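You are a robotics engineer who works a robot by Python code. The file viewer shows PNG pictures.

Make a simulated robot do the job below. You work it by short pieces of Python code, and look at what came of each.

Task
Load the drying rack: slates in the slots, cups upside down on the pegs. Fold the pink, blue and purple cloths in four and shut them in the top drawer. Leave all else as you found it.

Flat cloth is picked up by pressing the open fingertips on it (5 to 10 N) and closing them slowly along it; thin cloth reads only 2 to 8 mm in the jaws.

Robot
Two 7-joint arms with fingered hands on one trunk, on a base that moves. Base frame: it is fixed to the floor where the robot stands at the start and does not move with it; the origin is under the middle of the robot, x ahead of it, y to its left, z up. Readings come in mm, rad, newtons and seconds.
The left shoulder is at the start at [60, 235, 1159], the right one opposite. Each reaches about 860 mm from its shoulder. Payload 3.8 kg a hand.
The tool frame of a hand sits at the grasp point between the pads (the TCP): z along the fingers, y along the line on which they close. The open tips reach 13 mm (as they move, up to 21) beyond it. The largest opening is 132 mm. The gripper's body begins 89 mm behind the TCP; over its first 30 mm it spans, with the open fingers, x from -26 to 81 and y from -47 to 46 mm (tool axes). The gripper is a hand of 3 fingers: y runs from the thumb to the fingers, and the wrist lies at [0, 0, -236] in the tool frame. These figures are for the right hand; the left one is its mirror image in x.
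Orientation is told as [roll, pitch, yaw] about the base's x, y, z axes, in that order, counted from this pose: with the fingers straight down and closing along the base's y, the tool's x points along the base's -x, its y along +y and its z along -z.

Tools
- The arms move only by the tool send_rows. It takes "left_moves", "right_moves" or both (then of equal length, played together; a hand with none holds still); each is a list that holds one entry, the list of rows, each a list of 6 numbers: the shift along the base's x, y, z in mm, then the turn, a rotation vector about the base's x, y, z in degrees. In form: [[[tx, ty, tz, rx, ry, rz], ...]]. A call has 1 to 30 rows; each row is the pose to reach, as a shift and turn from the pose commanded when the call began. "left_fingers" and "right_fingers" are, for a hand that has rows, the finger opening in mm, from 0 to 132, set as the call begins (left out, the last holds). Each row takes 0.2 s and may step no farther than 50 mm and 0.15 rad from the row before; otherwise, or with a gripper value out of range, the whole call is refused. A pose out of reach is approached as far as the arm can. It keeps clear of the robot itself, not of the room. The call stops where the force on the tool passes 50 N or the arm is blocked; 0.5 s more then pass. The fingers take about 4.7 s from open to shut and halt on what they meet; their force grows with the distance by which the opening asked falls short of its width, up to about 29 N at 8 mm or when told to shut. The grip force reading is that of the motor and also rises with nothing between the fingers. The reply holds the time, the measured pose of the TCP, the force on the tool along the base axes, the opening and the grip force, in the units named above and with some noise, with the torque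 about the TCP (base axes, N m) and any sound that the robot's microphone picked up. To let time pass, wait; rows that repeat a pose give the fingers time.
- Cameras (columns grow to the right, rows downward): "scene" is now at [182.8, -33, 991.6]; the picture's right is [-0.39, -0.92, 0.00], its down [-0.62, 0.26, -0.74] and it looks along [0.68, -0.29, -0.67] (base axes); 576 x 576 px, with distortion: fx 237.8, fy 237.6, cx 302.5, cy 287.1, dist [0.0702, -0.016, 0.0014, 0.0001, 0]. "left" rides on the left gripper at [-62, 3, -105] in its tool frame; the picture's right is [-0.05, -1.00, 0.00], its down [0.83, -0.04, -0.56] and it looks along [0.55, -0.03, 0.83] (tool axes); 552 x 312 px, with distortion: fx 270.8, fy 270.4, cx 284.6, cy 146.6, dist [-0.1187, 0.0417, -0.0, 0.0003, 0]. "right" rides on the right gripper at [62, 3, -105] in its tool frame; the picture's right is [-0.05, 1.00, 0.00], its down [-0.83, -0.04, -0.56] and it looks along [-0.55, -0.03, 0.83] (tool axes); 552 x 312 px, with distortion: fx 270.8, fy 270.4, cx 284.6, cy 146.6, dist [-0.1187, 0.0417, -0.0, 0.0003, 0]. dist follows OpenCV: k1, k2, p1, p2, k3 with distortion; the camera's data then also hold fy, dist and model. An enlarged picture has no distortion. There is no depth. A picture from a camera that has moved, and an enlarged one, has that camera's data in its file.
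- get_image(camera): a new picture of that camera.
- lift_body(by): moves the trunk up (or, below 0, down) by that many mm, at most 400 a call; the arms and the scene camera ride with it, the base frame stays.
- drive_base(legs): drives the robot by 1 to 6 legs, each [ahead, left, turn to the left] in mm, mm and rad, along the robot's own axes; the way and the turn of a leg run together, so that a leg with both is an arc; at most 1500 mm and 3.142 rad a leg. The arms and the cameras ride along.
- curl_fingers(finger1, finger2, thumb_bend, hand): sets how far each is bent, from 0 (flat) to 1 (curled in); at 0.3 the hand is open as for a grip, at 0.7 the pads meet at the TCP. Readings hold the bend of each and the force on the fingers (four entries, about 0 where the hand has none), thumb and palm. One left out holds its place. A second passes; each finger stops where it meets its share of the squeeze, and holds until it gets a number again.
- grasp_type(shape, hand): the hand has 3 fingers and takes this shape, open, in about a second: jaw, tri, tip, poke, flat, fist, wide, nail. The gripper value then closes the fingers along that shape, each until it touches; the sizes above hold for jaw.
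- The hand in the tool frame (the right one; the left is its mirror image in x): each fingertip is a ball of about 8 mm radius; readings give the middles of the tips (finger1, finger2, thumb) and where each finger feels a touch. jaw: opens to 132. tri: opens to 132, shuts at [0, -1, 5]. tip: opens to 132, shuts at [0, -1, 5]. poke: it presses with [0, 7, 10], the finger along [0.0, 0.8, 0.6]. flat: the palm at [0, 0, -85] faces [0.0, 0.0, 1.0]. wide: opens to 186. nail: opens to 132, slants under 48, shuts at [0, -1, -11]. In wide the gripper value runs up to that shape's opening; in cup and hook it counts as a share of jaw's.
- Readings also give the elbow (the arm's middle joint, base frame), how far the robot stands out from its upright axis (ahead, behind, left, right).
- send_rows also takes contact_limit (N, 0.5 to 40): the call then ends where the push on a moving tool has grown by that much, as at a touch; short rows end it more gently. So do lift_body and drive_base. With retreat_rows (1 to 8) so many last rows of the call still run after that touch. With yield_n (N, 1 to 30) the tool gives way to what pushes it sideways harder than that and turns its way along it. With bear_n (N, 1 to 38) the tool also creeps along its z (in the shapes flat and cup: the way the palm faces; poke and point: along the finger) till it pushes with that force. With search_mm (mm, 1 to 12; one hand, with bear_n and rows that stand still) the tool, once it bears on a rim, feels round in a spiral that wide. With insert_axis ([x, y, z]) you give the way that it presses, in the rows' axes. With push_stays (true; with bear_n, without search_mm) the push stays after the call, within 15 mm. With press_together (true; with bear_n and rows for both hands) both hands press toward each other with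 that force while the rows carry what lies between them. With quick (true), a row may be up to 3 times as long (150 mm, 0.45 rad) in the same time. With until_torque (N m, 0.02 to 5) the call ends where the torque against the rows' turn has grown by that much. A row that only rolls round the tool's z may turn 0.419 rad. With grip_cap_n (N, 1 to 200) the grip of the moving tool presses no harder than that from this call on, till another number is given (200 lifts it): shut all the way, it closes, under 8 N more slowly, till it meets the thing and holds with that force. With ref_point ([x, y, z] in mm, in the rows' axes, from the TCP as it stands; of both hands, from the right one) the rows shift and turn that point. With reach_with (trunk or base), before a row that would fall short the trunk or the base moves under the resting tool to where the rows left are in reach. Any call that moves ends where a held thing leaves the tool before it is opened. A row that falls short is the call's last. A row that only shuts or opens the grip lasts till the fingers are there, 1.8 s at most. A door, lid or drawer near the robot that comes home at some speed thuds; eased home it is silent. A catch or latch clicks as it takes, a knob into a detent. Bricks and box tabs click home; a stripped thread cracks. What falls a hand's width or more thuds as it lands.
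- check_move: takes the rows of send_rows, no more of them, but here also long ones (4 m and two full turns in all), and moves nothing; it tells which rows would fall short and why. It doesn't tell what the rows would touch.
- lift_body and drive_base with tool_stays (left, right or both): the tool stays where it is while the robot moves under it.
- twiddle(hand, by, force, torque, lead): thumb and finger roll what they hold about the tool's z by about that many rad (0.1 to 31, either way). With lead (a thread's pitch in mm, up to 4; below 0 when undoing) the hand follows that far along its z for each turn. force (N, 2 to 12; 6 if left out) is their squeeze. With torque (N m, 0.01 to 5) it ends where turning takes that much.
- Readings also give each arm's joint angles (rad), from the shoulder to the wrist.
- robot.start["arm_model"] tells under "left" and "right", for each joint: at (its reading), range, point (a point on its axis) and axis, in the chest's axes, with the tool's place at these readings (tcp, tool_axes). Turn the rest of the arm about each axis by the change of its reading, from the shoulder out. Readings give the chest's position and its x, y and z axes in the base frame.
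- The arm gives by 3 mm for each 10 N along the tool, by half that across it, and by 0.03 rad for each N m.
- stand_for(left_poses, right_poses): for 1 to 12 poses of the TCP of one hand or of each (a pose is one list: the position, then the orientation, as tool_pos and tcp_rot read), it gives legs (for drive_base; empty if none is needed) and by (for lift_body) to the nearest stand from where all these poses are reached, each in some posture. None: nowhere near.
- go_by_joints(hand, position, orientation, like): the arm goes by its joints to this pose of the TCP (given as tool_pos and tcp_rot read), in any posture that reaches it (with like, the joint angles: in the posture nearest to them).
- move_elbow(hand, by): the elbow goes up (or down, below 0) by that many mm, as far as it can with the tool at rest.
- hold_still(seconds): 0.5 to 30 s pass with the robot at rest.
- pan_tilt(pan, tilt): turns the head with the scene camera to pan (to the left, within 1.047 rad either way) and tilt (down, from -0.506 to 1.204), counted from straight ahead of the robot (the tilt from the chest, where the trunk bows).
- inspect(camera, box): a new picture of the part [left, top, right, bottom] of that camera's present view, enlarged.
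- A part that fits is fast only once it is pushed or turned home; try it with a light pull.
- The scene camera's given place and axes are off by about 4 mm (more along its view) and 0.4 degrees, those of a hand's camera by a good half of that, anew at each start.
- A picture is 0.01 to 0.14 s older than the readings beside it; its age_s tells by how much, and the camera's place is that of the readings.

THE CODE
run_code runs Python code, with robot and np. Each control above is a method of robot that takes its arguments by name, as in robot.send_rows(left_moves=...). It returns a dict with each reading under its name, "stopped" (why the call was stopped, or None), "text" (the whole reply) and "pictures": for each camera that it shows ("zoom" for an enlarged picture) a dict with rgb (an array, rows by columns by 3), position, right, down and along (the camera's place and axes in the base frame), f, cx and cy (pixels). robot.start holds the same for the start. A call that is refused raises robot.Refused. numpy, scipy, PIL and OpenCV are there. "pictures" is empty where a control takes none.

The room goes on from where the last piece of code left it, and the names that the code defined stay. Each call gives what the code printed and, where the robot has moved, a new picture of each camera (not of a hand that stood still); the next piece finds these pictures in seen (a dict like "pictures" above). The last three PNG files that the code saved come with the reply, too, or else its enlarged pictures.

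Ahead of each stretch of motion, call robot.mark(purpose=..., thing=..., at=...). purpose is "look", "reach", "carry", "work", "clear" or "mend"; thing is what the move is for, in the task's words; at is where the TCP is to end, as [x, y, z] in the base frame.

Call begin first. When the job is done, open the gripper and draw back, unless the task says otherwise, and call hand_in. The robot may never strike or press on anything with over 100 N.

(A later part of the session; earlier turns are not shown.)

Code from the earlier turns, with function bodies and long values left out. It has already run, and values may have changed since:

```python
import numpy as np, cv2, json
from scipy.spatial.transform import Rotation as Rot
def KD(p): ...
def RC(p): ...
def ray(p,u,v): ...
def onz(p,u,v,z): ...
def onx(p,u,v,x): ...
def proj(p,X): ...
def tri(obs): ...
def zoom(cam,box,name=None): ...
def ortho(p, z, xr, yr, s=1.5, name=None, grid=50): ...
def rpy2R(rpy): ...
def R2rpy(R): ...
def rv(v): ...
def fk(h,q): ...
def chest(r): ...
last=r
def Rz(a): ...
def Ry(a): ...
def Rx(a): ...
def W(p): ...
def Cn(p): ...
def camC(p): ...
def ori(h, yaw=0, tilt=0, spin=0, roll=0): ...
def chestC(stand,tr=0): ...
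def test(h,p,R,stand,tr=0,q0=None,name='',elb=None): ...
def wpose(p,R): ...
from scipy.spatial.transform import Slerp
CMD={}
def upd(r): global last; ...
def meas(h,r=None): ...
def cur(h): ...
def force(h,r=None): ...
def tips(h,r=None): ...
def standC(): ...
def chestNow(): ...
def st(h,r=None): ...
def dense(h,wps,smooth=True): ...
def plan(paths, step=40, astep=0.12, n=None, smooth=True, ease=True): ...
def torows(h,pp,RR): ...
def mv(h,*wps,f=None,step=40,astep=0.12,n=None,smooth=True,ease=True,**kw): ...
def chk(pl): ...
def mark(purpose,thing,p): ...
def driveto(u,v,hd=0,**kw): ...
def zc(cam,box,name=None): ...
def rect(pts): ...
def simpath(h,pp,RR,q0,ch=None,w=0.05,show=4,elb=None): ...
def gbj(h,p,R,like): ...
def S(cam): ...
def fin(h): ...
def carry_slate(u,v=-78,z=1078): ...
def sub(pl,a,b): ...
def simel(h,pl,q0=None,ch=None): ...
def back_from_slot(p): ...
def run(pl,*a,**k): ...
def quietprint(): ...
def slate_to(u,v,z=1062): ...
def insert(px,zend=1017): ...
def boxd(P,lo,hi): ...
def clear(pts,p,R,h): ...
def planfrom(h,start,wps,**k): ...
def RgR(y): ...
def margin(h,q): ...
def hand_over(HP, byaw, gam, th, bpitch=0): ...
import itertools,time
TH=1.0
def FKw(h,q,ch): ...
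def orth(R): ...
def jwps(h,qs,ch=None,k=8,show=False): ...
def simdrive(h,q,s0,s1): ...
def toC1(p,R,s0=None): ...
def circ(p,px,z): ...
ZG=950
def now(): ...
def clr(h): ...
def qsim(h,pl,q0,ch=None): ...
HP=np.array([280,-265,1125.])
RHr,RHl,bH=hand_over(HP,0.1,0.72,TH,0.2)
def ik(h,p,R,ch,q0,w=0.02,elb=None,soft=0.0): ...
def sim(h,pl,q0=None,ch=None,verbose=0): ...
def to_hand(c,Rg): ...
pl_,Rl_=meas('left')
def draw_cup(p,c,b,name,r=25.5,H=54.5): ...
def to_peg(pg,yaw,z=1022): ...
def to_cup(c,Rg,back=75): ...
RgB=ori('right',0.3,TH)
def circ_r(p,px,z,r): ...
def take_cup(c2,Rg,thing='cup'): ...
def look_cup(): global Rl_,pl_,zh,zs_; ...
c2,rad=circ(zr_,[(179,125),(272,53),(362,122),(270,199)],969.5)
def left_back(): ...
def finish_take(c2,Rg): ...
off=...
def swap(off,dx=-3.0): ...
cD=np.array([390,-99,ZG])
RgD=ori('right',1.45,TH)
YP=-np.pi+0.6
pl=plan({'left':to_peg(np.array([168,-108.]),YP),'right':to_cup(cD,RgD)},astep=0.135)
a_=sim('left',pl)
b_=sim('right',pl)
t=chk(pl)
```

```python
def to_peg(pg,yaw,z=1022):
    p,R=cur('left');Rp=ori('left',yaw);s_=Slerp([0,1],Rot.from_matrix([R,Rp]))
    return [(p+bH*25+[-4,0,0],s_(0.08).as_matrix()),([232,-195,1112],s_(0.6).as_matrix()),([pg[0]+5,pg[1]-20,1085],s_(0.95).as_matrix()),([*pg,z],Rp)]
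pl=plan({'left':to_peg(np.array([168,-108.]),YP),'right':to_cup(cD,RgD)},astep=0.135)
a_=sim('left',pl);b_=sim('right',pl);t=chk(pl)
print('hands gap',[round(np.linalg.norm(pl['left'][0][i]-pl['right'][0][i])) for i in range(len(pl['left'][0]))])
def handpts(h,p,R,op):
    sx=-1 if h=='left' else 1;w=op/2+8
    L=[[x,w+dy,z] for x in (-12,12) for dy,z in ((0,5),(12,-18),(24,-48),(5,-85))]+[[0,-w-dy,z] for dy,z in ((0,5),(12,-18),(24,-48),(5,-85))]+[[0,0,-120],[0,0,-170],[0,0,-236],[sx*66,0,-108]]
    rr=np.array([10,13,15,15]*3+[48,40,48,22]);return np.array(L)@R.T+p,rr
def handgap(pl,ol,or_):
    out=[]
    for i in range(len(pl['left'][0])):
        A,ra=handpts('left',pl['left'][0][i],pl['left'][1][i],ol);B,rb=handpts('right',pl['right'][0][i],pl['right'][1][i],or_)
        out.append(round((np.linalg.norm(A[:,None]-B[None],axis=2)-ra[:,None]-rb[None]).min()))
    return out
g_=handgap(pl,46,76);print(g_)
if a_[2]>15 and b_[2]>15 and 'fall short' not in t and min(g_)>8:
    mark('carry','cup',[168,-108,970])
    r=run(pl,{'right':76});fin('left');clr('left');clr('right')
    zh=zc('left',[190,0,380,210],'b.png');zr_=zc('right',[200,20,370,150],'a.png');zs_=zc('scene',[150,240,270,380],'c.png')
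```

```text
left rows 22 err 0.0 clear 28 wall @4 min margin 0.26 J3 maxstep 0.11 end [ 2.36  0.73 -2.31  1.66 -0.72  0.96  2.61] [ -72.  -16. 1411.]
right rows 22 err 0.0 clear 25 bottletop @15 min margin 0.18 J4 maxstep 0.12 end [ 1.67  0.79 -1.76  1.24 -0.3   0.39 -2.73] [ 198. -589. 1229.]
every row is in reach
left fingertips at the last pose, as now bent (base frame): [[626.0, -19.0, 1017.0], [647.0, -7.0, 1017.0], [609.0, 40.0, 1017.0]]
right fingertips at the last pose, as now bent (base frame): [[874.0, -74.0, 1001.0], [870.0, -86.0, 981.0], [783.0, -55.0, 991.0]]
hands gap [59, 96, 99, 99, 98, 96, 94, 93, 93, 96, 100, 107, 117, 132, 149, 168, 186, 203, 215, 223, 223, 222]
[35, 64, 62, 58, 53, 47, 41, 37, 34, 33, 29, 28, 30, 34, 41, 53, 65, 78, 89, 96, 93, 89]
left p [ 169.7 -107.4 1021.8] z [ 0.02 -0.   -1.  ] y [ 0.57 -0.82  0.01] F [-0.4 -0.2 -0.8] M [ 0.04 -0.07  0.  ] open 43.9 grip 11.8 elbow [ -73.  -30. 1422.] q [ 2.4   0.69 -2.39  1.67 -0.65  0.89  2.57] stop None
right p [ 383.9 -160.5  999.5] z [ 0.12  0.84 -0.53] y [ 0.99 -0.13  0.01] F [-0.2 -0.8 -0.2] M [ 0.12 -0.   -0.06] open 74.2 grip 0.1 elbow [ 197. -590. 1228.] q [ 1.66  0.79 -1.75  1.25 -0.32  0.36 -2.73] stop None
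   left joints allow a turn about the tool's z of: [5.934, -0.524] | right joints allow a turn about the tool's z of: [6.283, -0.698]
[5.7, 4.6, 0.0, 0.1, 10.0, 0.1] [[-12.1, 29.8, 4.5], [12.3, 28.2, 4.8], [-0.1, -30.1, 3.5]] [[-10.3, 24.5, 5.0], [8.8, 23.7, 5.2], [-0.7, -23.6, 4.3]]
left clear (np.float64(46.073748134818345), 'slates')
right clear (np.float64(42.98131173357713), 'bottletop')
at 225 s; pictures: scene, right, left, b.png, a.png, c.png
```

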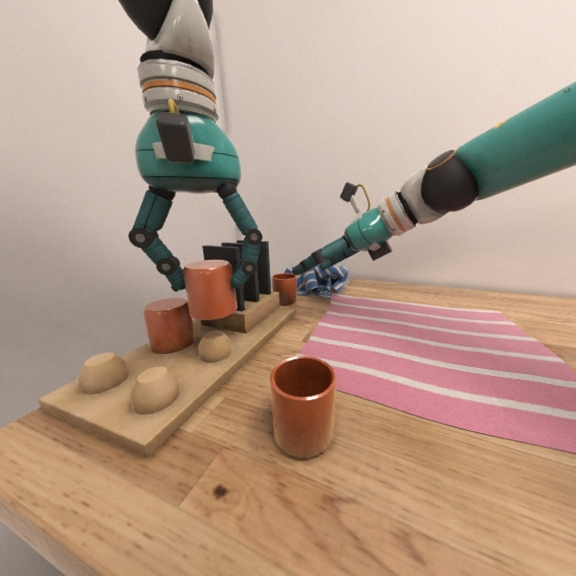

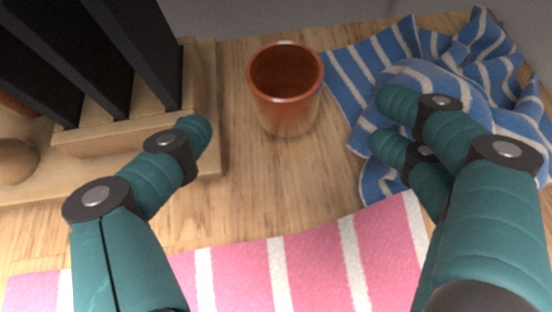

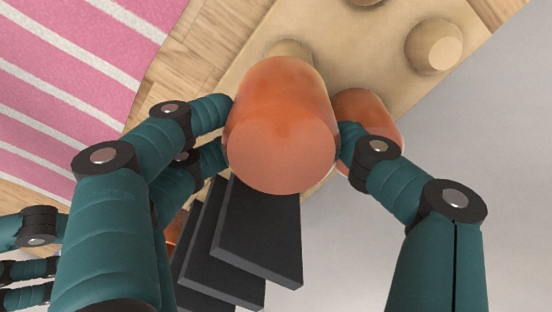

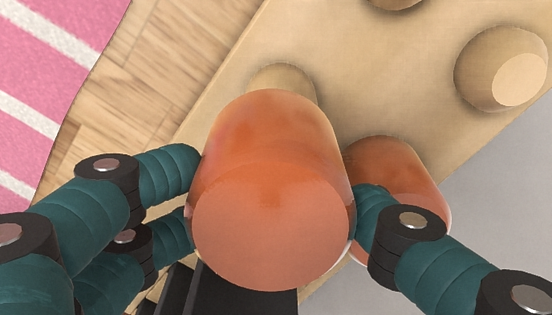

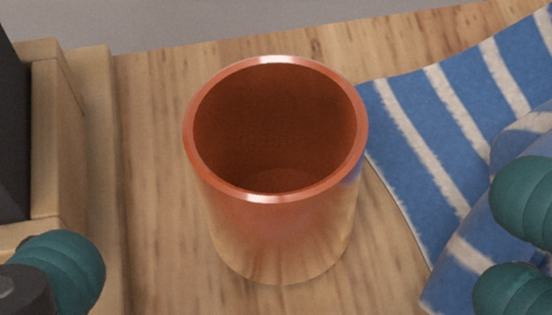

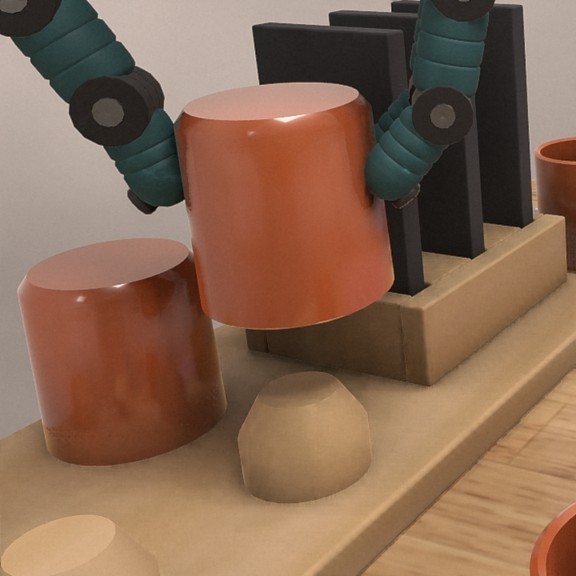

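```python
zb_=meas('left')[0][2]+12
cb=circ(zh,[(192,228),(272,160),(349,225),(272,292)],zb_);print('bottom',cb)
cr=circ_r(zh,[(218,112),(245,93),(275,88),(305,96),(328,118)],zb_-54.5,25.4);print('rim',cr)
pg=circ_r(zh,[(248,82),(262,68),(285,63),(305,71),(316,90)],926,20.5);print('peg',pg,'FL',onz(zh,518,80,953.5))
print('scene',circ_r(zs_,[(207,313),(250,327),(300,327),(360,312),(393,288)],zb_-54.5,25.4),onz(zs_,300,389,953.5))
cD2,rad=circ(zr_,[(183,130),(277,55),(368,127),(272,203)],969.5);print('D',cD2,rad)
```

```text
bottom (array([ 173.36, -106.01]), np.float64(23.31624033915094))
rim (array([ 172.52, -107.69]), np.float64(0.5))
peg (array([ 169.54, -105.9 ]), np.float64(0.8)) FL [ 91.26 -38.46 953.5 ]
scene (array([ 174.24, -105.24]), np.float64(0.8)) [ 164.08 -109.52  953.5 ]
D [391.67 -99.31] 25.567629623306516
at 225 s; pictures: none, as the robot has not moved
```

```python
def set_cup(d,yaw):
    CMD.clear();p,R=meas('left');Rp=ori('left',yaw);q=p+[d[0],d[1],0]
    r=mv('left',(q+[0,0,-23],Rp),n=2,quiet=True)
    r=mv('left',([q[0],q[1],963],Rp),n=7,ease=False,contact_limit=5);fin('left')
    return meas('left')[0][2]
z=set_cup([-3.5,0.5],YP)
if z<973:
    mark('clear','cup',meas('left')[0]+[0,0,60]);r=mv('left',(None,None),n=1,hold=1,f=64)
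    CMD.clear();c=np.array([*cD2,ZG]);p,R=meas('left')
    pl=plan({'right':[(c,RgD)],'left':[(p+[-3,0,70],R)]},step=22)
    q,er,cl=sim('right',pl);print(handgap(pl,64,76))
    if cl>8 and er<2: mark('reach','cup',c);r=run(pl)
```

```text
left joints allow a turn about the tool's z of: [5.934, -0.524]
left p [ 166.9 -107.   970.1] z [-0. -0. -1.] y [ 0.57 -0.83 -0.  ] F [-0.2 -0.  -0.7] M [ 0.02 -0.05  0.  ] open 44.2 grip 11.9 elbow [ -51.  -33. 1397.] q [ 2.31  0.64 -2.41  1.67 -0.67  0.8   2.58] stop stopped in row 7 (left hand): the force on the tool changed by as much as was asked; the commanded pose now lies on the row's line, as far along as the tool got
   left joints allow a turn about the tool's z of: [5.934, -0.524] | stopped in row 7 (left hand): the force on the tool changed by as much as was asked; the commanded pose now lies on the row's line, as far along as the tool got
[5.6, 4.9, 0.0, 0.0, 10.4, 0.0] [[-12.1, 29.8, 4.5], [12.3, 28.2, 4.8], [-0.1, -30.1, 3.5]] [[-9.7, 23.1, 4.8], [8.5, 24.0, 4.7], [-1.4, -23.9, 3.9]]
left p [ 166.7 -106.8  974.4] z [-0. -0. -1.] y [ 0.57 -0.83 -0.  ] F [-0.2 -0.1 -0.1] M [ 0.04 -0.04  0.  ] open 63.4 grip 0.1 elbow [ -53.  -32. 1399.] q [ 2.32  0.64 -2.4   1.67 -0.67  0.81  2.58] stop None
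   left joints allow a turn about the tool's z of: [5.934, -0.524]
right rows 5 err 0.0 clear 41 counter @4 min margin 0.27 J7 maxstep 0.10 end [ 1.55  0.52 -1.64  0.89 -0.4   0.47 -2.73] [ 190. -519. 1171.]
[73, 80, 90, 104, 112]
right p [391.8 -99.8 961.8] z [ 0.11  0.84 -0.53] y [ 0.99 -0.12  0.01] F [-0.2 -0.8 -0.4] M [ 0.14 -0.01 -0.06] open 74.2 grip 0.1 elbow [ 192. -525. 1178.] q [ 1.57  0.55 -1.64  0.93 -0.41  0.44 -2.72] stop None
left p [ 163.  -107.5 1044.8] z [-0.  0. -1.] y [ 0.57 -0.83 -0.  ] F [-0.2 -0.2 -0.1] M [ 0.04 -0.05  0.  ] open 63.4 grip 0.0 elbow [ -83.  -30. 1431.] q [ 2.44  0.71 -2.37  1.66 -0.62  0.97  2.54] stop None
   left joints allow a turn about the tool's z of: [5.934, -0.524] | right joints allow a turn about the tool's z of: [6.283, -0.524]
at 231 s; pictures: scene, right, left
```

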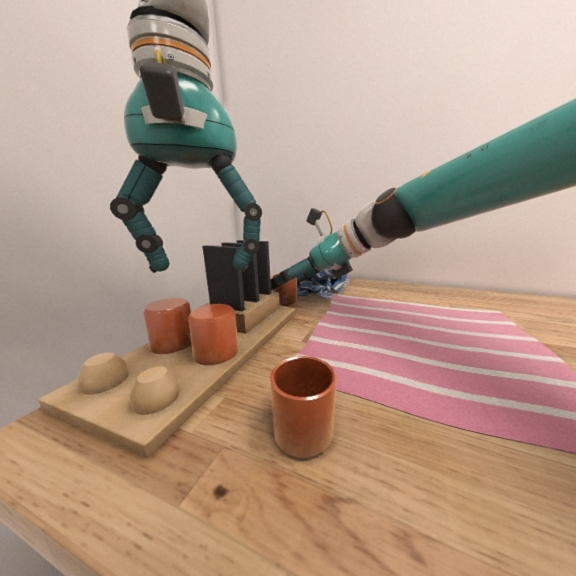

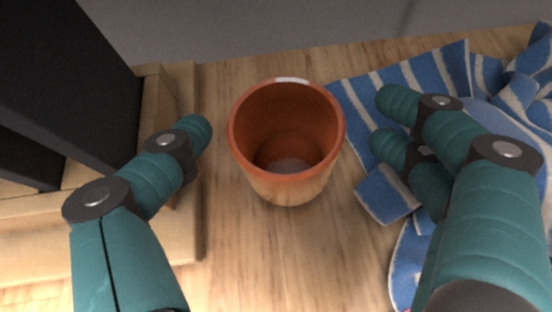

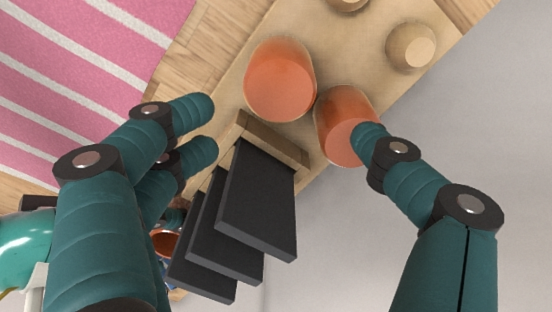

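```python
def left_back():
    p,R=cur('left');s_=Slerp([0,1],Rot.from_matrix([R,RHl]))
    return [([p[0],p[1]-25,1095],s_(0.05).as_matrix()),([228,-180,1130],s_(0.4).as_matrix()),(HP+bH*100,RHl)]
c=np.array([*cD2,ZG]);CMD.clear()
r=mv('right',(c,RgD),n=1)
r=mv('right',(None,None),n=1,hold=3,f=35,grip_cap_n=12);fin('right')
plL=plan({'left':left_back()},astep=0.14);n=len(plL['left'][0]);sim('left',plL)
print(handgap({**plL,**plan({'right':[(None,None)]},n=n)},74,46))
pl2=plan({'right':to_hand(c,RgD)},astep=0.135);sim('right',pl2)
n2=len(pl2['right'][0]);print(handgap({'left':(np.repeat([HP+bH*100],n2,0),np.repeat([RHl],n2,0)),**pl2},74,46))
zr_=zc('right',[200,50,450,260],'a.png')
```

```text
right p [391.5 -98.3 949.6] z [ 0.1   0.83 -0.54] y [ 0.99 -0.12 -0.  ] F [ 0.  -0.9 -0.2] M [ 0.11  0.02 -0.02] open 74.2 grip 0.1 elbow [ 190. -518. 1171.] q [ 1.55  0.52 -1.64  0.89 -0.41  0.47 -2.72] stop None
   right joints allow a turn about the tool's z of: [6.283, -0.524]
right p [391.6 -98.6 949.6] z [ 0.1   0.83 -0.54] y [ 0.99 -0.12 -0.  ] F [ 0.  -0.7  0.1] M [ 0.09  0.02 -0.01] open 44.2 grip 11.8 elbow [ 190. -518. 1171.] q [ 1.56  0.52 -1.64  0.89 -0.41  0.47 -2.72] stop None
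   right joints allow a turn about the tool's z of: [6.283, -0.524]
[5.4, 6.4, 0.0, 0.0, 11.9, 0.1] [[12.0, 29.9, 5.4], [-12.4, 30.4, 5.3], [0.1, -29.5, 4.0]] [[9.7, 23.9, 2.4], [-11.8, 25.8, 6.2], [-0.2, -23.9, 2.7]]
left rows 16 err 0.0 clear 26 wall @11 min margin 0.25 J3 maxstep 0.15 end [ 1.55  0.8  -1.33  0.98 -0.13  1.32  0.85] [ -51.   76. 1206.]
[132, 143, 145, 135, 120, 109, 104, 106, 107, 99, 91, 82, 74, 66, 59, 57]
right rows 23 err 0.0 clear 36 bottletop @13 min margin 0.30 J4 maxstep 0.11 end [ 1.9   1.27 -1.66  2.21  0.79 -0.63 -1.13] [ 146. -721. 1321.]
[48, 39, 30, 18, 2, -6, -17, -9, -8, -5, 3, 5, 11, 19, 28, 37, 45, 54, 62, 69, 74, 75, 75]
at 233 s; pictures: scene, right, a.png
```

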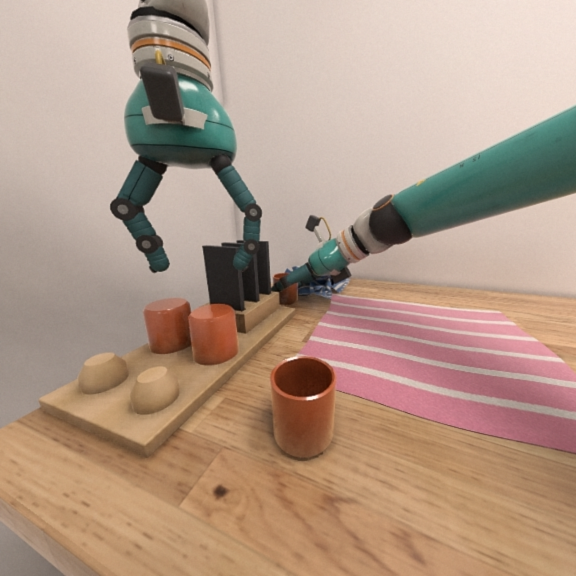

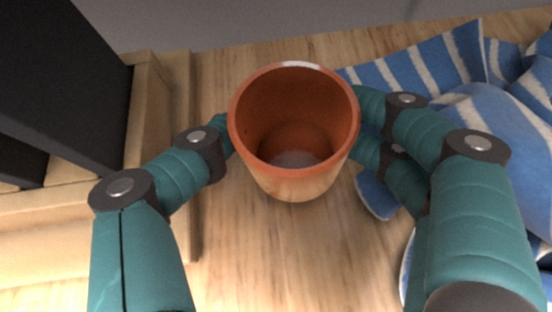

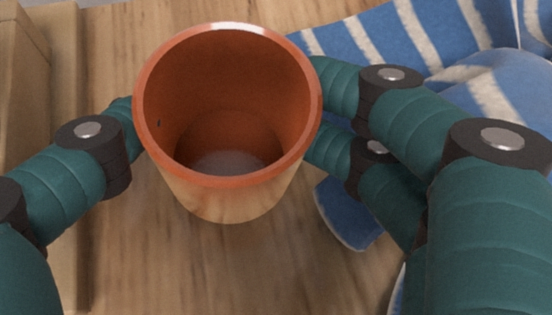

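```python
s_=Slerp([0,1],Rot.from_matrix([RgD,RHr]));lb=left_back()
wR=[(c+[0,-12,40],RgD),([378,-240,1025],s_(0.25).as_matrix()),([325,-295,1095],s_(0.7).as_matrix()),(HP,RHr)]
wL=[(None,None),lb[0],lb[1],lb[2]]
pl=plan({'left':wL,'right':wR},astep=0.135)
a_=sim('left',pl);b_=sim('right',pl);g_=handgap(pl,74,60);print(g_);t=chk(pl)
if a_[2]>15 and b_[2]>15 and 'fall short' not in t and min(g_)>20:
    mark('carry','cup',HP);r=run(pl,{'left':74});fin('right');clr('right');clr('left');off=look_cup()
```

```text
left rows 25 err 0.0 clear 21 wall @20 min margin 0.23 J3 maxstep 0.16 end [ 1.53  0.8  -1.29  0.98 -0.15  1.32  0.86] [ -52.   76. 1202.]
right rows 25 err 0.0 clear -10 bottletop @6 min margin 0.30 J4 maxstep 0.13 end [ 1.89  1.28 -1.64  2.21  0.8  -0.64 -1.14] [ 147. -722. 1318.]
[109, 99, 98, 103, 111, 120, 123, 123, 121, 116, 111, 105, 100, 95, 90, 88, 87, 86, 87, 86, 86, 86, 84, 79, 76]
every row is in reach
left fingertips at the last pose, as now bent (base frame): [[678.0, -68.0, 1165.0], [697.0, -73.0, 1179.0], [741.0, -60.0, 1113.0]]
right fingertips at the last pose, as now bent (base frame): [[693.0, -160.0, 1088.0], [685.0, -142.0, 1102.0], [733.0, -162.0, 1135.0]]
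at 233 s; pictures: scene
```

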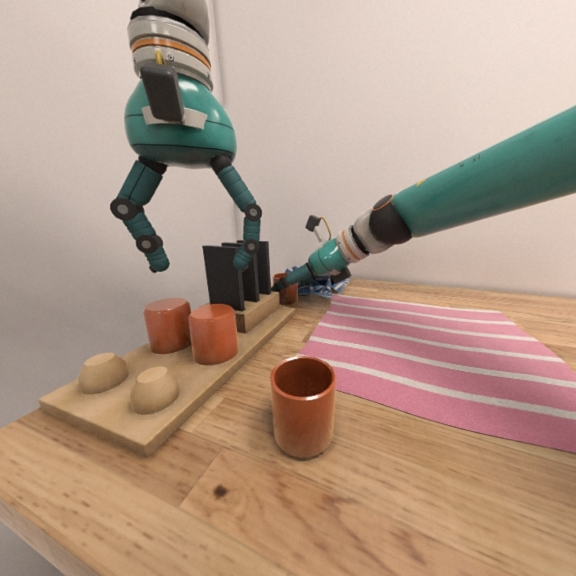

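```python
best=None
for m1,f1,m2,f2 in [([375,-180,1070],0.3,[320,-265,1115],0.72),([370,-170,1085],0.35,[320,-255,1120],0.75),([365,-200,1090],0.4,[315,-275,1125],0.8)]:
    wR=[(c+[0,-8,45],RgD),(m1,s_(f1).as_matrix()),(m2,s_(f2).as_matrix()),(HP,RHr)]
    wL=[(None,None),(None,None),lb[0],lb[1]]
    wR2=wR+[(HP,RHr)];wL2=wL+[lb[2]]
    pl=plan({'left':[(None,None),lb[0],lb[1],lb[2]],'right':wR},astep=0.135)
    a_=sim('left',pl);b_=sim('right',pl);g_=handgap(pl,74,60);print(min(g_))
    sc=min(a_[2]+10,b_[2],min(g_)-10)
    if best is None or sc>best[0]: best=(sc,pl)
pl=best[1];t=chk(pl)
if best[0]>20 and 'fall short' not in t:
    mark('carry','cup',HP);r=run(pl,{'left':74});fin('right');clr('right');clr('left');off=look_cup()
```

```text
left rows 26 err 0.0 clear 21 wall @21 min margin 0.23 J3 maxstep 0.15 end [ 1.53  0.8  -1.29  0.98 -0.16  1.33  0.86] [ -52.   76. 1202.]
right rows 26 err 0.0 clear 33 bottletop @10 min margin 0.30 J4 maxstep 0.10 end [ 1.96  1.27 -1.73  2.21  0.77 -0.61 -1.08] [ 143. -718. 1330.]
66
left rows 27 err 0.0 clear 21 wall @22 min margin 0.23 J3 maxstep 0.15 end [ 1.53  0.8  -1.29  0.98 -0.16  1.33  0.86] [ -52.   76. 1202.]
right rows 27 err 0.0 clear 43 bottletop @12 min margin 0.30 J4 maxstep 0.10 end [ 1.98  1.27 -1.75  2.21  0.76 -0.6  -1.07] [ 142. -717. 1334.]
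65
left rows 28 err 0.0 clear 21 wall @23 min margin 0.23 J3 maxstep 0.15 end [ 1.53  0.8  -1.29  0.98 -0.16  1.33  0.86] [ -52.   76. 1201.]
right rows 28 err 0.0 clear 37 bottletop @9 min margin 0.30 J4 maxstep 0.10 end [ 1.99  1.27 -1.76  2.21  0.75 -0.6  -1.06] [ 142. -716. 1336.]
72
every row is in reach
left fingertips at the last pose, as now bent (base frame): [[678.0, -68.0, 1165.0], [697.0, -73.0, 1179.0], [741.0, -60.0, 1113.0]]
right fingertips at the last pose, as now bent (base frame): [[693.0, -160.0, 1088.0], [685.0, -142.0, 1102.0], [733.0, -162.0, 1135.0]]
left p [ 267.8 -168.1 1145.9] z [ 0.09 -0.97 -0.21] y [-0.65 -0.22  0.73] F [-0.2 -0.   0.2] M [ 0.06 -0.02  0.04] open 72.9 grip 0.0 elbow [ -52.   76. 1209.] q [ 1.56  0.81 -1.34  0.99 -0.13  1.32  0.84] stop None
right p [ 277.5 -265.8 1123.4] z [ 0.5   0.72 -0.49] y [-0.75  0.07 -0.66] F [-0.1 -0.8 -1.4] M [0.09 0.01 0.05] open 44.2 grip 12.6 elbow [ 145. -723. 1318.] q [ 1.89  1.28 -1.66  2.23  0.72 -0.64 -1.06] stop None
   left joints allow a turn about the tool's z of: [4.189, -2.443] | right joints allow a turn about the tool's z of: [5.76, -3.142]
[5.7, 6.2, 0.1, 0.1, 11.7, 0.0] [[12.0, 29.9, 5.4], [-11.3, 32.3, 4.8], [0.1, -29.5, 4.0]] [[10.6, 24.2, 3.0], [-11.0, 25.7, 5.9], [-0.7, -23.8, 2.1]]
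right clear (np.float64(38.57713635565818), 'bottletop')
left clear (np.float64(45.87806781118036), 'wall')
[-0.49 -0.81 63.75]
at 239 s; pictures: scene, right, left, a.png, b.png
```

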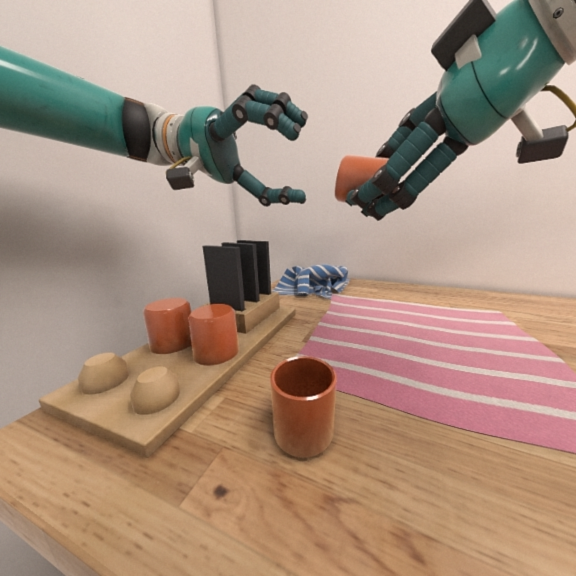

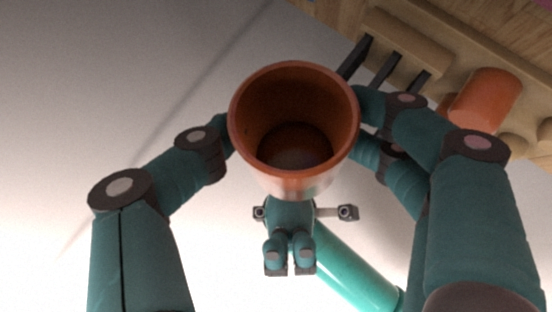

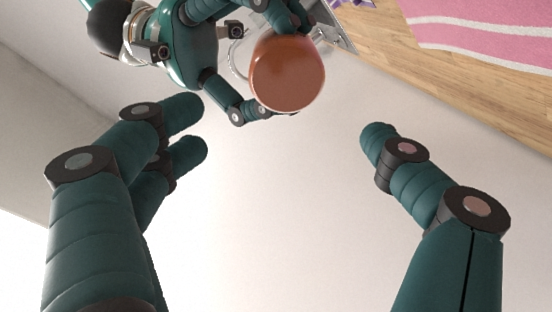

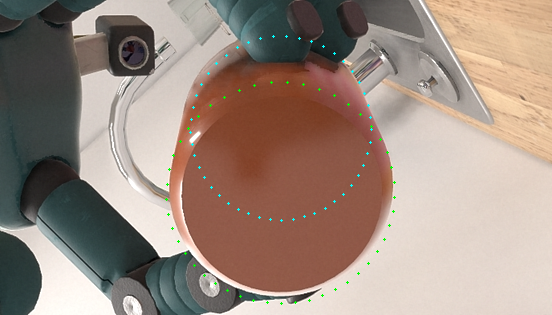

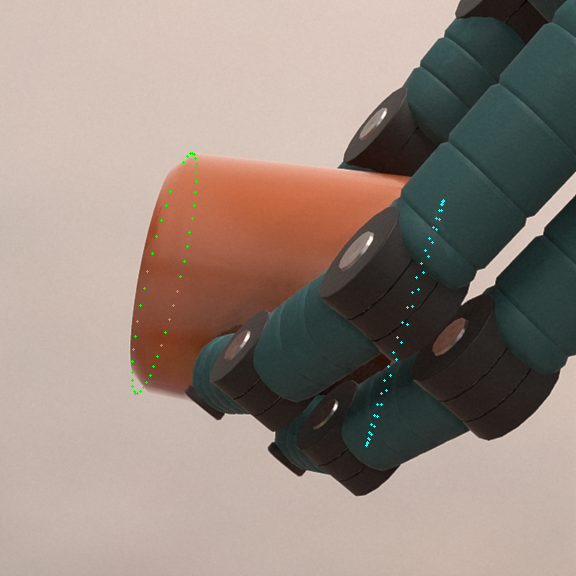

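```python
ok=swap(off,-4.0)
cA=np.array([114,-244,ZG])
def to_cupA(c,Rg):
    p,R=cur('right');s_=Slerp([0,1],Rot.from_matrix([R,Rg]));pre=c-Rg[:,2]*50+[0,0,25]
    return [(p-R[:,2]*25-bH*25,s_(0.05).as_matrix()),([205,-305,1095],s_(0.5).as_matrix()),(pre+[15,-12,35],s_(0.92).as_matrix()),(pre,Rg)]
for y in (1.2,1.45,1.7,1.95):
    Rg=ori('right',y,TH);pl=plan({'right':to_cupA(cA,Rg)+[(cA,Rg)]},astep=0.135);print(y,end=' ');q,er,c=sim('right',pl)
    p2=planfrom('right',(cA,Rg),to_hand(cA,Rg),astep=0.135);sim('right',p2,q)
```

```text
left joints allow a turn about the tool's z of: [4.363, -2.618]
left p [ 272.7 -240.3 1126.7] z [ 0.1  -0.97 -0.2 ] y [-0.64 -0.22  0.73] F [0.6 0.1 0.1] M [ 0.04 -0.04  0.05] open 43.2 grip 11.8 elbow [ -40.   63. 1197.] q [ 1.54  0.74 -1.33  1.13 -0.14  1.12  0.85] stop None
   left joints allow a turn about the tool's z of: [4.363, -2.618]
[5.3, 4.3, 0.1, 0.1, 11.2, 0.0] [[-12.4, 30.3, 5.1], [12.8, 29.2, 5.1], [0.1, -29.6, 4.1]] [[-11.1, 23.9, 5.0], [10.2, 22.8, 5.0], [-0.4, -24.8, 3.8]]
   right joints allow a turn about the tool's z of: [5.76, -3.142]
[5.9, 4.5, 0.1, 0.0, 10.9, 0.0] [[-12.4, 30.3, 5.1], [12.8, 29.2, 5.1], [0.1, -29.6, 4.1]] [[-10.5, 23.4, 5.0], [9.8, 22.8, 5.0], [-1.4, -24.4, 4.3]]
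1.2 right rows 23 err 45.7 clear 41 counter @22 min margin 0.02 J3 maxstep 0.46 end [ 2.15  0.56 -2.47  2.45 -0.33 -1.07 -2.16] [ 154. -500. 1346.]
right rows 22 err 7.7 clear 61 counter @0 min margin 0.02 J3 maxstep 0.34 end [ 2.23  1.21 -2.06  2.21  0.58 -0.49 -0.79] [ 126. -697. 1379.]
1.45 right rows 24 err 6.9 clear 19 bottletop @12 min margin 0.02 J3 maxstep 0.36 end [ 1.99  0.86 -2.34  2.36 -0.56 -0.66 -2.39] [ 179. -598. 1316.]
right rows 23 err 0.0 clear 48 bottletop @10 min margin 0.07 J4 maxstep 0.08 end [ 2.07  1.25 -1.86  2.21  0.71 -0.56 -0.98] [ 137. -711. 1350.]
1.7 right rows 25 err 0.0 clear -16 bottletop @14 min margin 0.12 J4 maxstep 0.14 end [ 1.79  1.04 -2.1   2.23 -0.86 -0.2  -2.36] [ 182. -662. 1275.]
right rows 24 err 0.0 clear 6 bottletop @9 min margin 0.20 J4 maxstep 0.10 end [ 2.    1.27 -1.77  2.21  0.75 -0.59 -1.05] [ 141. -716. 1337.]
1.95 right rows 26 err 0.0 clear -62 bottletop @22 min margin 0.13 J4 maxstep 0.12 end [ 1.15  1.07 -1.26  2.05 -1.2   0.52 -2.34] [ 165. -721. 1137.]
right rows 25 err 0.0 clear -62 bottletop @0 min margin 0.24 J4 maxstep 0.12 end [ 2.06  1.26 -1.85  2.21  0.72 -0.56 -0.99] [ 138. -712. 1348.]
at 243 s; pictures: scene, right, left
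```

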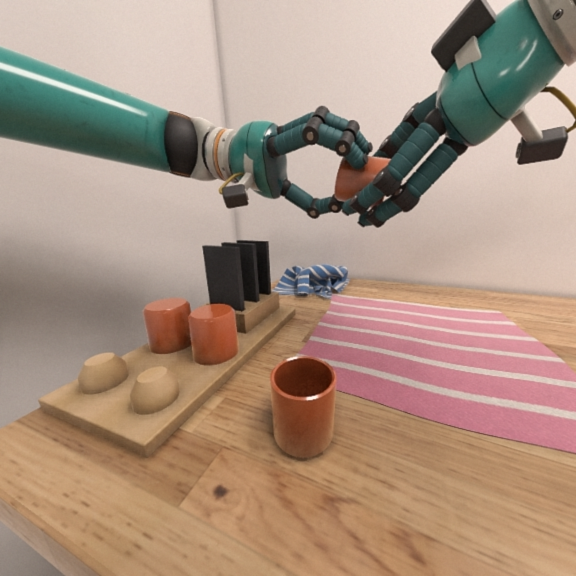

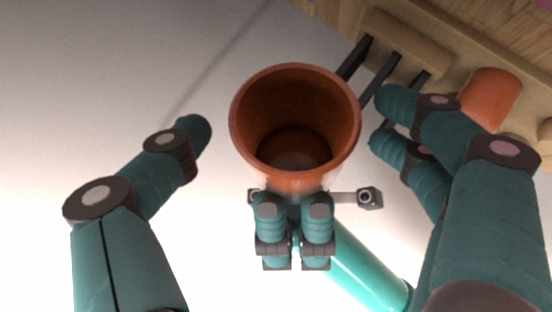

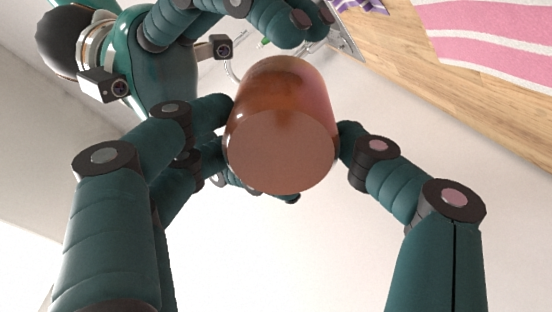

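```python
def to_cupA(c,Rg):
    p,R=cur('right');s_=Slerp([0,1],Rot.from_matrix([R,Rg]));pre=c-Rg[:,2]*20+[0,0,45]
    return [(p-R[:,2]*25-bH*25,s_(0.05).as_matrix()),([205,-285,1100],s_(0.5).as_matrix()),(pre+[15,-8,40],s_(0.92).as_matrix()),(pre,Rg)]
for th,y in itertools.product((0.6,0.8,1.0),(1.35,1.55)):
    Rg=ori('right',y,th);pl=plan({'right':to_cupA(cA,Rg)+[(cA,Rg)]},astep=0.135);print(th,y,end=' ');q,er,c=sim('right',pl)
    RH2=hand_over(HP,0.1,0.72,th,0.2)[0];s_=Slerp([0,1],Rot.from_matrix([Rg,RH2]))
    p2=planfrom('right',(cA,Rg),[(cA+[3,0,45],Rg),([200,-275,1085],s_(0.45).as_matrix()),(HP,RH2)],astep=0.135);sim('right',p2,q)
```

```text
0.6 1.35 right rows 24 err 0.0 clear 43 bottletop @0 min margin 0.09 J3 maxstep 0.15 end [ 2.3   0.67 -2.33  2.3   0.31 -0.38 -2.72] [ 132. -529. 1396.]
right rows 23 err 0.0 clear -48 bottletop @22 min margin 0.12 J3 maxstep 0.29 end [ 1.24  1.32 -1.1   2.12  0.91 -0.24 -1.62] [ 142. -773. 1204.]
0.6 1.55 right rows 25 err 0.0 clear 43 bottletop @0 min margin 0.13 J3 maxstep 0.15 end [ 2.33  0.67 -2.41  2.23 -0.14 -0.19 -2.47] [ 127. -529. 1402.]
right rows 23 err 0.0 clear -44 bottletop @22 min margin 0.16 J3 maxstep 0.25 end [ 1.26  1.33 -1.13  2.12  0.88 -0.23 -1.58] [ 142. -773. 1209.]
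0.8 1.35 right rows 23 err 0.0 clear 43 bottletop @0 min margin 0.05 J4 maxstep 0.13 end [ 2.1   0.81 -2.26  2.38 -0.01 -0.59 -2.65] [ 167. -576. 1346.]
right rows 23 err 0.0 clear 5 bottletop @22 min margin 0.11 J4 maxstep 0.10 end [ 1.63  1.34 -1.45  2.19  0.68 -0.43 -1.2 ] [ 145. -753. 1272.]
0.8 1.55 right rows 24 err 0.0 clear 43 bottletop @0 min margin 0.14 J4 maxstep 0.12 end [ 2.09  0.86 -2.28  2.3  -0.23 -0.34 -2.63] [ 167. -594. 1346.]
right rows 23 err 0.0 clear 1 bottletop @22 min margin 0.19 J4 maxstep 0.10 end [ 1.59  1.34 -1.41  2.19  0.71 -0.44 -1.24] [ 146. -754. 1266.]
1.0 1.35 right rows 23 err 8.8 clear 41 counter @22 min margin 0.02 J3 maxstep 0.34 end [ 2.05  0.75 -2.41  2.4  -0.48 -0.83 -2.32] [ 173. -563. 1329.]
right rows 23 err 0.0 clear 60 bottletop @11 min margin 0.03 J4 maxstep 0.07 end [ 2.1   1.25 -1.91  2.21  0.69 -0.54 -0.95] [ 135. -709. 1356.]
1.0 1.55 right rows 24 err 0.0 clear 21 bottletop @11 min margin 0.09 J4 maxstep 0.10 end [ 1.86  0.98 -2.19  2.31 -0.56 -0.44 -2.55] [ 183. -641. 1289.]
right rows 23 err 0.0 clear 23 bottletop @9 min margin 0.12 J4 maxstep 0.08 end [ 1.97  1.27 -1.74  2.21  0.77 -0.61 -1.08] [ 143. -718. 1332.]
at 243 s; pictures: none, as the robot has not moved
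```

```python
RgA=ori('right',1.48,TH)
def to_cupA(c,Rg):
    p,R=cur('right');s_=Slerp([0,1],Rot.from_matrix([R,Rg]));pre=c-Rg[:,2]*15+[0,0,45]
    return [(p-R[:,2]*25-bH*25,s_(0.05).as_matrix()),([205,-275,1085],s_(0.5).as_matrix()),(pre+[15,-2,30],s_(0.92).as_matrix()),(pre,Rg)]
p,R=cur('left');Rp=ori('left',-np.pi);s_=Slerp([0,1],Rot.from_matrix([R,Rp]))
wL=[(p+bH*30+[-4,0,0],s_(0.1).as_matrix()),([200,-150,1120],s_(0.7).as_matrix()),([100,-60,1085],s_(0.97).as_matrix()),([90,-38.5,1022],Rp)]
pl=plan({'left':wL,'right':to_cupA(cA,RgA)},astep=0.135)
a_=sim('left',pl);b_=sim('right',pl);g_=handgap(pl,56,76);print(g_);t=chk(pl)
if a_[2]>15 and b_[2]>20 and 'fall short' not in t and min(g_)>15:
    mark('carry','cup',[90,-38.5,970])
    r=run(pl,{'right':78});fin('left');clr('left');clr('right')
    zh=zc('left',[190,0,380,210],'b.png');zr_=zc('right',[190,50,380,220],'a.png');zs_=zc('scene',[30,230,190,410],'c.png')
```

```text
left rows 22 err 0.0 clear 32 wall @3 min margin 0.33 J3 maxstep 0.09 end [ 2.31  1.1  -2.23  1.94 -1.02  1.03  2.11] [-148.   75. 1399.]
right rows 22 err 0.0 clear 23 bottletop @10 min margin 0.07 J4 maxstep 0.10 end [ 2.06  1.05 -2.25  2.44 -0.42 -0.47 -2.54] [ 160. -656. 1342.]
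[39, 69, 68, 65, 60, 54, 49, 44, 41, 41, 45, 52, 59, 68, 77, 87, 98, 110, 122, 134, 139, 140]
every row is in reach
left fingertips at the last pose, as now bent (base frame): [[540.0, 65.0, 1015.0], [564.0, 63.0, 1015.0], [560.0, 123.0, 1016.0]]
right fingertips at the last pose, as now bent (base frame): [[593.0, -127.0, 1005.0], [591.0, -138.0, 984.0], [502.0, -111.0, 995.0]]
left p [  91.8  -38.1 1020.5] z [ 0.02 -0.   -1.  ] y [ 0.01 -1.    0.  ] F [ 0.  -0.2 -0.7] M [ 0.04 -0.    0.01] open 42.9 grip 12.5 elbow [-151.   84. 1390.] q [ 2.27  1.13 -2.18  1.95 -1.07  1.04  2.15] stop None
right p [ 114.6 -256.2  997.2] z [ 0.1   0.84 -0.53] y [ 0.99 -0.11  0.01] F [-0.1 -1.   0.1] M [ 0.08  0.02 -0.03] open 77.5 grip 0.0 elbow [ 165. -659. 1329.] q [ 2.01  1.06 -2.22  2.44 -0.38 -0.5  -2.61] stop None
   left joints allow a turn about the tool's z of: [5.236, -1.047] | right joints allow a turn about the tool's z of: [6.283, -0.873]
[5.6, 5.5, 0.0, 0.0, 10.9, 0.0] [[-12.4, 30.3, 5.1], [12.8, 29.2, 5.1], [0.1, -29.6, 4.1]] [[-11.6, 23.9, 5.1], [9.9, 22.8, 4.6], [-1.1, -24.3, 3.7]]
left clear (np.float64(38.687054765009066), 'wall')
right clear (np.float64(54.65505243985987), 'bottletop')
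at 249 s; pictures: scene, right, left, b.png, a.png, c.png
```

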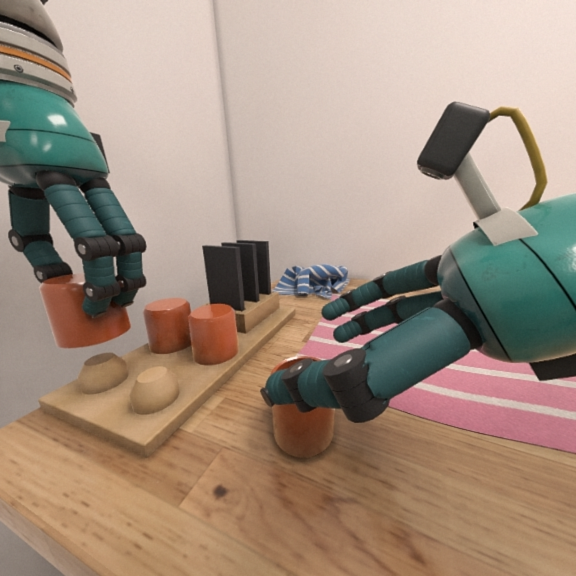

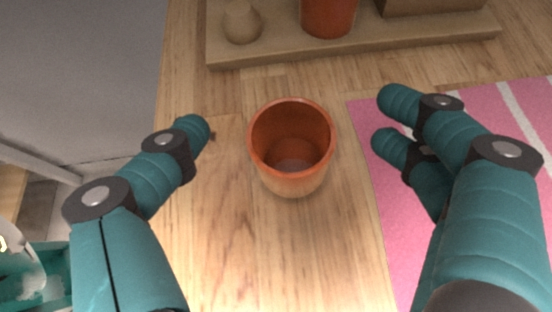

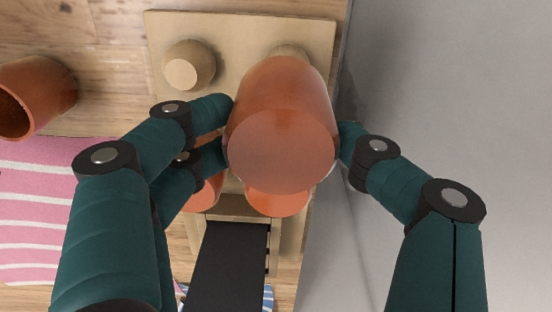

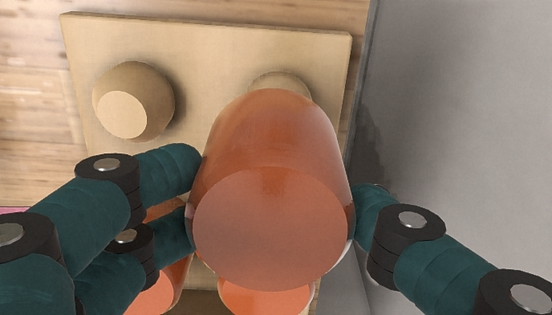

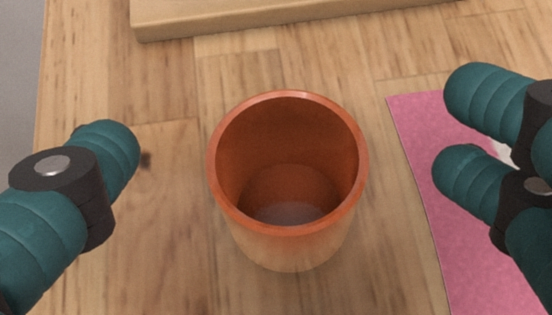

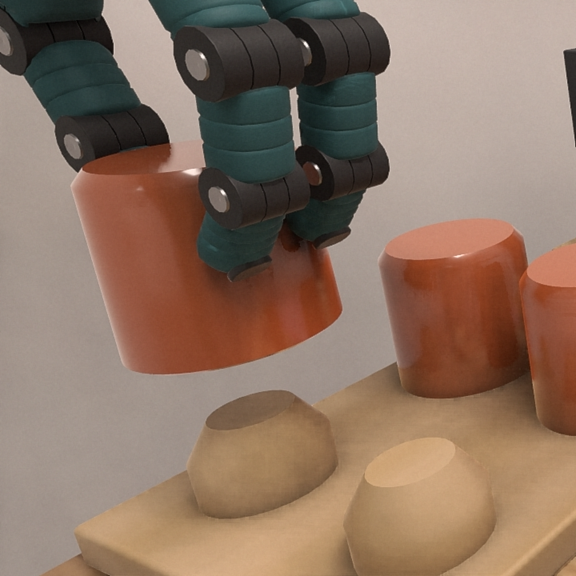

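```python
zb_=meas('left')[0][2]+11.5
cr=circ_r(zh,[(218,116),(245,94),(275,88),(305,96),(329,120)],zb_-54.5,25.4);print('rim',cr)
fr=onz(zh,122,114,953.5);pg=fr[:2]+[0,70];print('FR',fr,'peg',circ_r(zh,[(249,88),(262,76),(282,71),(300,77),(311,92)],926,20.5))
cA2,rad=circ(zr_,[(207,162),(288,90),(368,160),(288,238)],969.5);print('A',cA2,rad)
d=pg-cr[0]+[0.8,0];print(d)
cmdR=CMD.get('right')
if np.abs(d).max()<8:
  z=set_cup(d,-np.pi)
  if z<973:
    mark('clear','cup',meas('left')[0]+[0,0,60]);r=mv('left',(None,None),n=1,hold=1,f=64)
    CMD.clear()
    if cmdR: CMD['right']=cmdR
    c=np.array([*cA2,ZG]);p,R=meas('left')
    pl=plan({'right':[(c,RgA)],'left':[(p+[-3,0,70],R)]},step=22)
    q,er,cl=sim('right',pl);print(handgap(pl,64,76))
    if cl>8 and er<2: mark('reach','cup',c);r=run(pl)
```

```text
rim (array([ 94.41, -39.5 ]), np.float64(0.3))
FR [  91.92 -107.61  953.5 ] peg (array([ 96.35, -36.62]), np.float64(1.0))
A [ 118.19 -243.84] 25.385843142579503
[-1.69  1.89]
   left joints allow a turn about the tool's z of: [5.236, -1.047]
left p [ 90.5 -36.2 970. ] z [-0. -0. -1.] y [ 0. -1.  0.] F [-0.3 -0.5 -0.9] M [ 0.07 -0.06  0.01] open 43.6 grip 12.0 elbow [-129.   85. 1369.] q [ 2.18  1.08 -2.21  1.95 -1.14  0.95  2.18] stop stopped in row 7 (left hand): the force on the tool changed by as much as was asked; the commanded pose now lies on the row's line, as far along as the tool got
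   left joints allow a turn about the tool's z of: [5.236, -1.047] | stopped in row 7 (left hand): the force on the tool changed by as much as was asked; the commanded pose now lies on the row's line, as far along as the tool got
[5.6, 5.6, 0.1, 0.0, 11.0, 0.0] [[-12.4, 30.3, 5.1], [12.3, 28.8, 4.1], [0.1, -29.6, 4.1]] [[-11.0, 23.8, 5.6], [9.7, 22.7, 4.8], [-1.0, -24.0, 3.8]]
left p [ 89.3 -36.7 974.6] z [-0. -0. -1.] y [ 0. -1.  0.] F [-0.1 -0.5  0.1] M [ 0.08 -0.03  0.  ] open 63.7 grip 0.1 elbow [-132.   85. 1371.] q [ 2.18  1.08 -2.2   1.96 -1.14  0.96  2.18] stop None
   left joints allow a turn about the tool's z of: [5.236, -1.047]
right rows 4 err 0.0 clear 40 bottletop @3 min margin 0.09 J4 maxstep 0.05 end [ 1.87  0.96 -2.19  2.34 -0.46 -0.53 -2.59] [ 184. -636. 1289.]
[127, 140, 154, 164]
right p [ 118.6 -243.7  954.4] z [ 0.1   0.84 -0.53] y [ 0.99 -0.11  0.02] F [-0.3 -0.6  0.2] M [ 0.03 -0.01 -0.07] open 77.5 grip 0.0 elbow [ 183. -636. 1290.] q [ 1.87  0.96 -2.2   2.36 -0.45 -0.58 -2.62] stop None
left p [  86.3  -36.2 1044.4] z [-0. -0. -1.] y [ 0. -1.  0.] F [-0.3 -0.1 -0.1] M [ 0.03 -0.06  0.  ] open 63.7 grip 0.0 elbow [-161.   86. 1395.] q [ 2.3   1.16 -2.14  1.94 -1.03  1.13  2.12] stop None
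   left joints allow a turn about the tool's z of: [5.236, -1.047] | right joints allow a turn about the tool's z of: [6.283, -0.873]
at 256 s; pictures: scene, right, left
```

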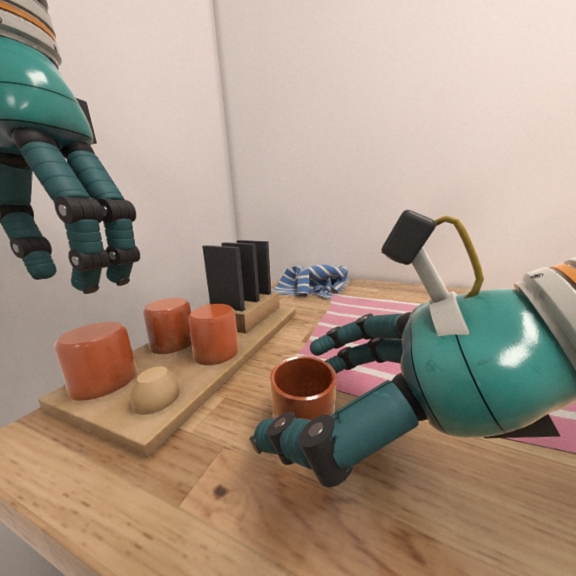

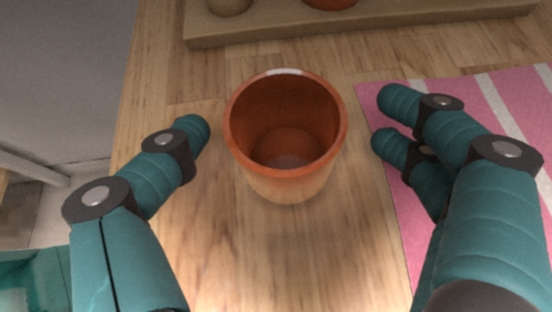

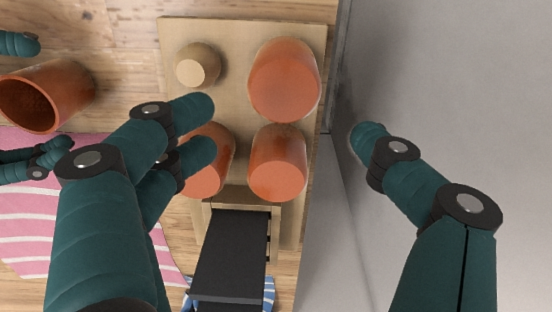

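```python
CMD.clear()
r=mv('right',(c,RgA),n=1,hold=8,f=35,grip_cap_n=12);fin('right')
s_=Slerp([0,1],Rot.from_matrix([RgA,RHr]));p,R=cur('left');sl=Slerp([0,1],Rot.from_matrix([R,RHl]))
wR=[(c+[3,0,45],RgA),([200,-280,1090],s_(0.45).as_matrix()),(HP,RHr)]
wL=[([p[0]+15,p[1]-25,1090],sl(0.03).as_matrix()),([232,-150,1130],sl(0.33).as_matrix()),(HP+bH*100,RHl)]
pl=plan({'left':wL,'right':wR},astep=0.135)
a_=sim('left',pl);b_=sim('right',pl);g_=handgap(pl,74,60);print(g_);t=chk(pl)
if last['right_grasp_force']>9 and a_[2]>15 and b_[2]>20 and 'fall short' not in t and min(g_)>20:
    mark('carry','cup',HP);r=run(pl,{'left':74});fin('right');clr('right');clr('left');off=look_cup()
```

```text
right p [ 118.3 -243.7  950.1] z [ 0.08  0.84 -0.54] y [ 1.   -0.09 -0.  ] F [-0.3 -0.8  0.1] M [ 0.07 -0.01 -0.07] open 46.2 grip 12.1 elbow [ 184. -638. 1287.] q [ 1.86  0.97 -2.19  2.34 -0.47 -0.52 -2.6 ] stop None
   right joints allow a turn about the tool's z of: [6.283, -0.873]
[4.2, 5.6, 0.0, 0.1, 10.2, 0.0] [[11.8, 29.6, 5.6], [-12.3, 31.2, 4.9], [0.7, -31.3, 3.8]] [[9.8, 24.0, 2.0], [-11.5, 24.6, 5.2], [-0.1, -25.4, 2.2]]
left rows 23 err 0.0 clear 36 wall @18 min margin 0.45 J3 maxstep 0.08 end [ 1.53  0.8  -1.28  0.98 -0.16  1.33  0.87] [ -52.   76. 1201.]
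right rows 23 err 0.0 clear 33 bottletop @10 min margin 0.09 J4 maxstep 0.09 end [ 1.96  1.27 -1.73  2.21  0.77 -0.61 -1.08] [ 143. -718. 1330.]
[151, 136, 123, 108, 96, 86, 78, 72, 66, 61, 56, 51, 49, 48, 49, 49, 51, 55, 60, 67, 75, 78, 76]
every row is in reach
left fingertips at the last pose, as now bent (base frame): [[678.0, -69.0, 1165.0], [696.0, -73.0, 1181.0], [741.0, -60.0, 1114.0]]
right fingertips at the last pose, as now bent (base frame): [[694.0, -160.0, 1096.0], [685.0, -142.0, 1109.0], [735.0, -162.0, 1143.0]]
left p [ 268.9 -167.5 1146.1] z [ 0.09 -0.97 -0.21] y [-0.65 -0.22  0.73] F [-0.3  0.2  0.2] M [ 0.02 -0.02  0.05] open 73.3 grip 0.0 elbow [ -52.   77. 1201.] q [ 1.53  0.8  -1.27  0.99 -0.19  1.33  0.87] stop None
right p [ 277.4 -266.1 1127.4] z [ 0.5   0.71 -0.5 ] y [-0.75  0.07 -0.65] F [-0.6 -1.1 -1.3] M [ 0.1  -0.02  0.  ] open 46.2 grip 11.9 elbow [ 146. -724. 1318.] q [ 1.89  1.28 -1.64  2.23  0.75 -0.65 -1.09] stop None
   left joints allow a turn about the tool's z of: [4.189, -2.443] | right joints allow a turn about the tool's z of: [5.76, -3.142]
[4.4, 5.8, 0.1, 0.0, 10.0, 0.1] [[11.8, 29.6, 5.6], [-12.3, 31.2, 4.9], [0.7, -31.3, 3.8]] [[9.9, 23.9, 3.2], [-11.3, 24.6, 5.0], [-0.2, -24.6, 3.6]]
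right clear (np.float64(38.35245676968276), 'bottletop')
left clear (np.float64(45.5757337332642), 'wall')
[ 0.85  2.67 63.7 ]
at 263 s; pictures: scene, right, left, a.png, b.png
```

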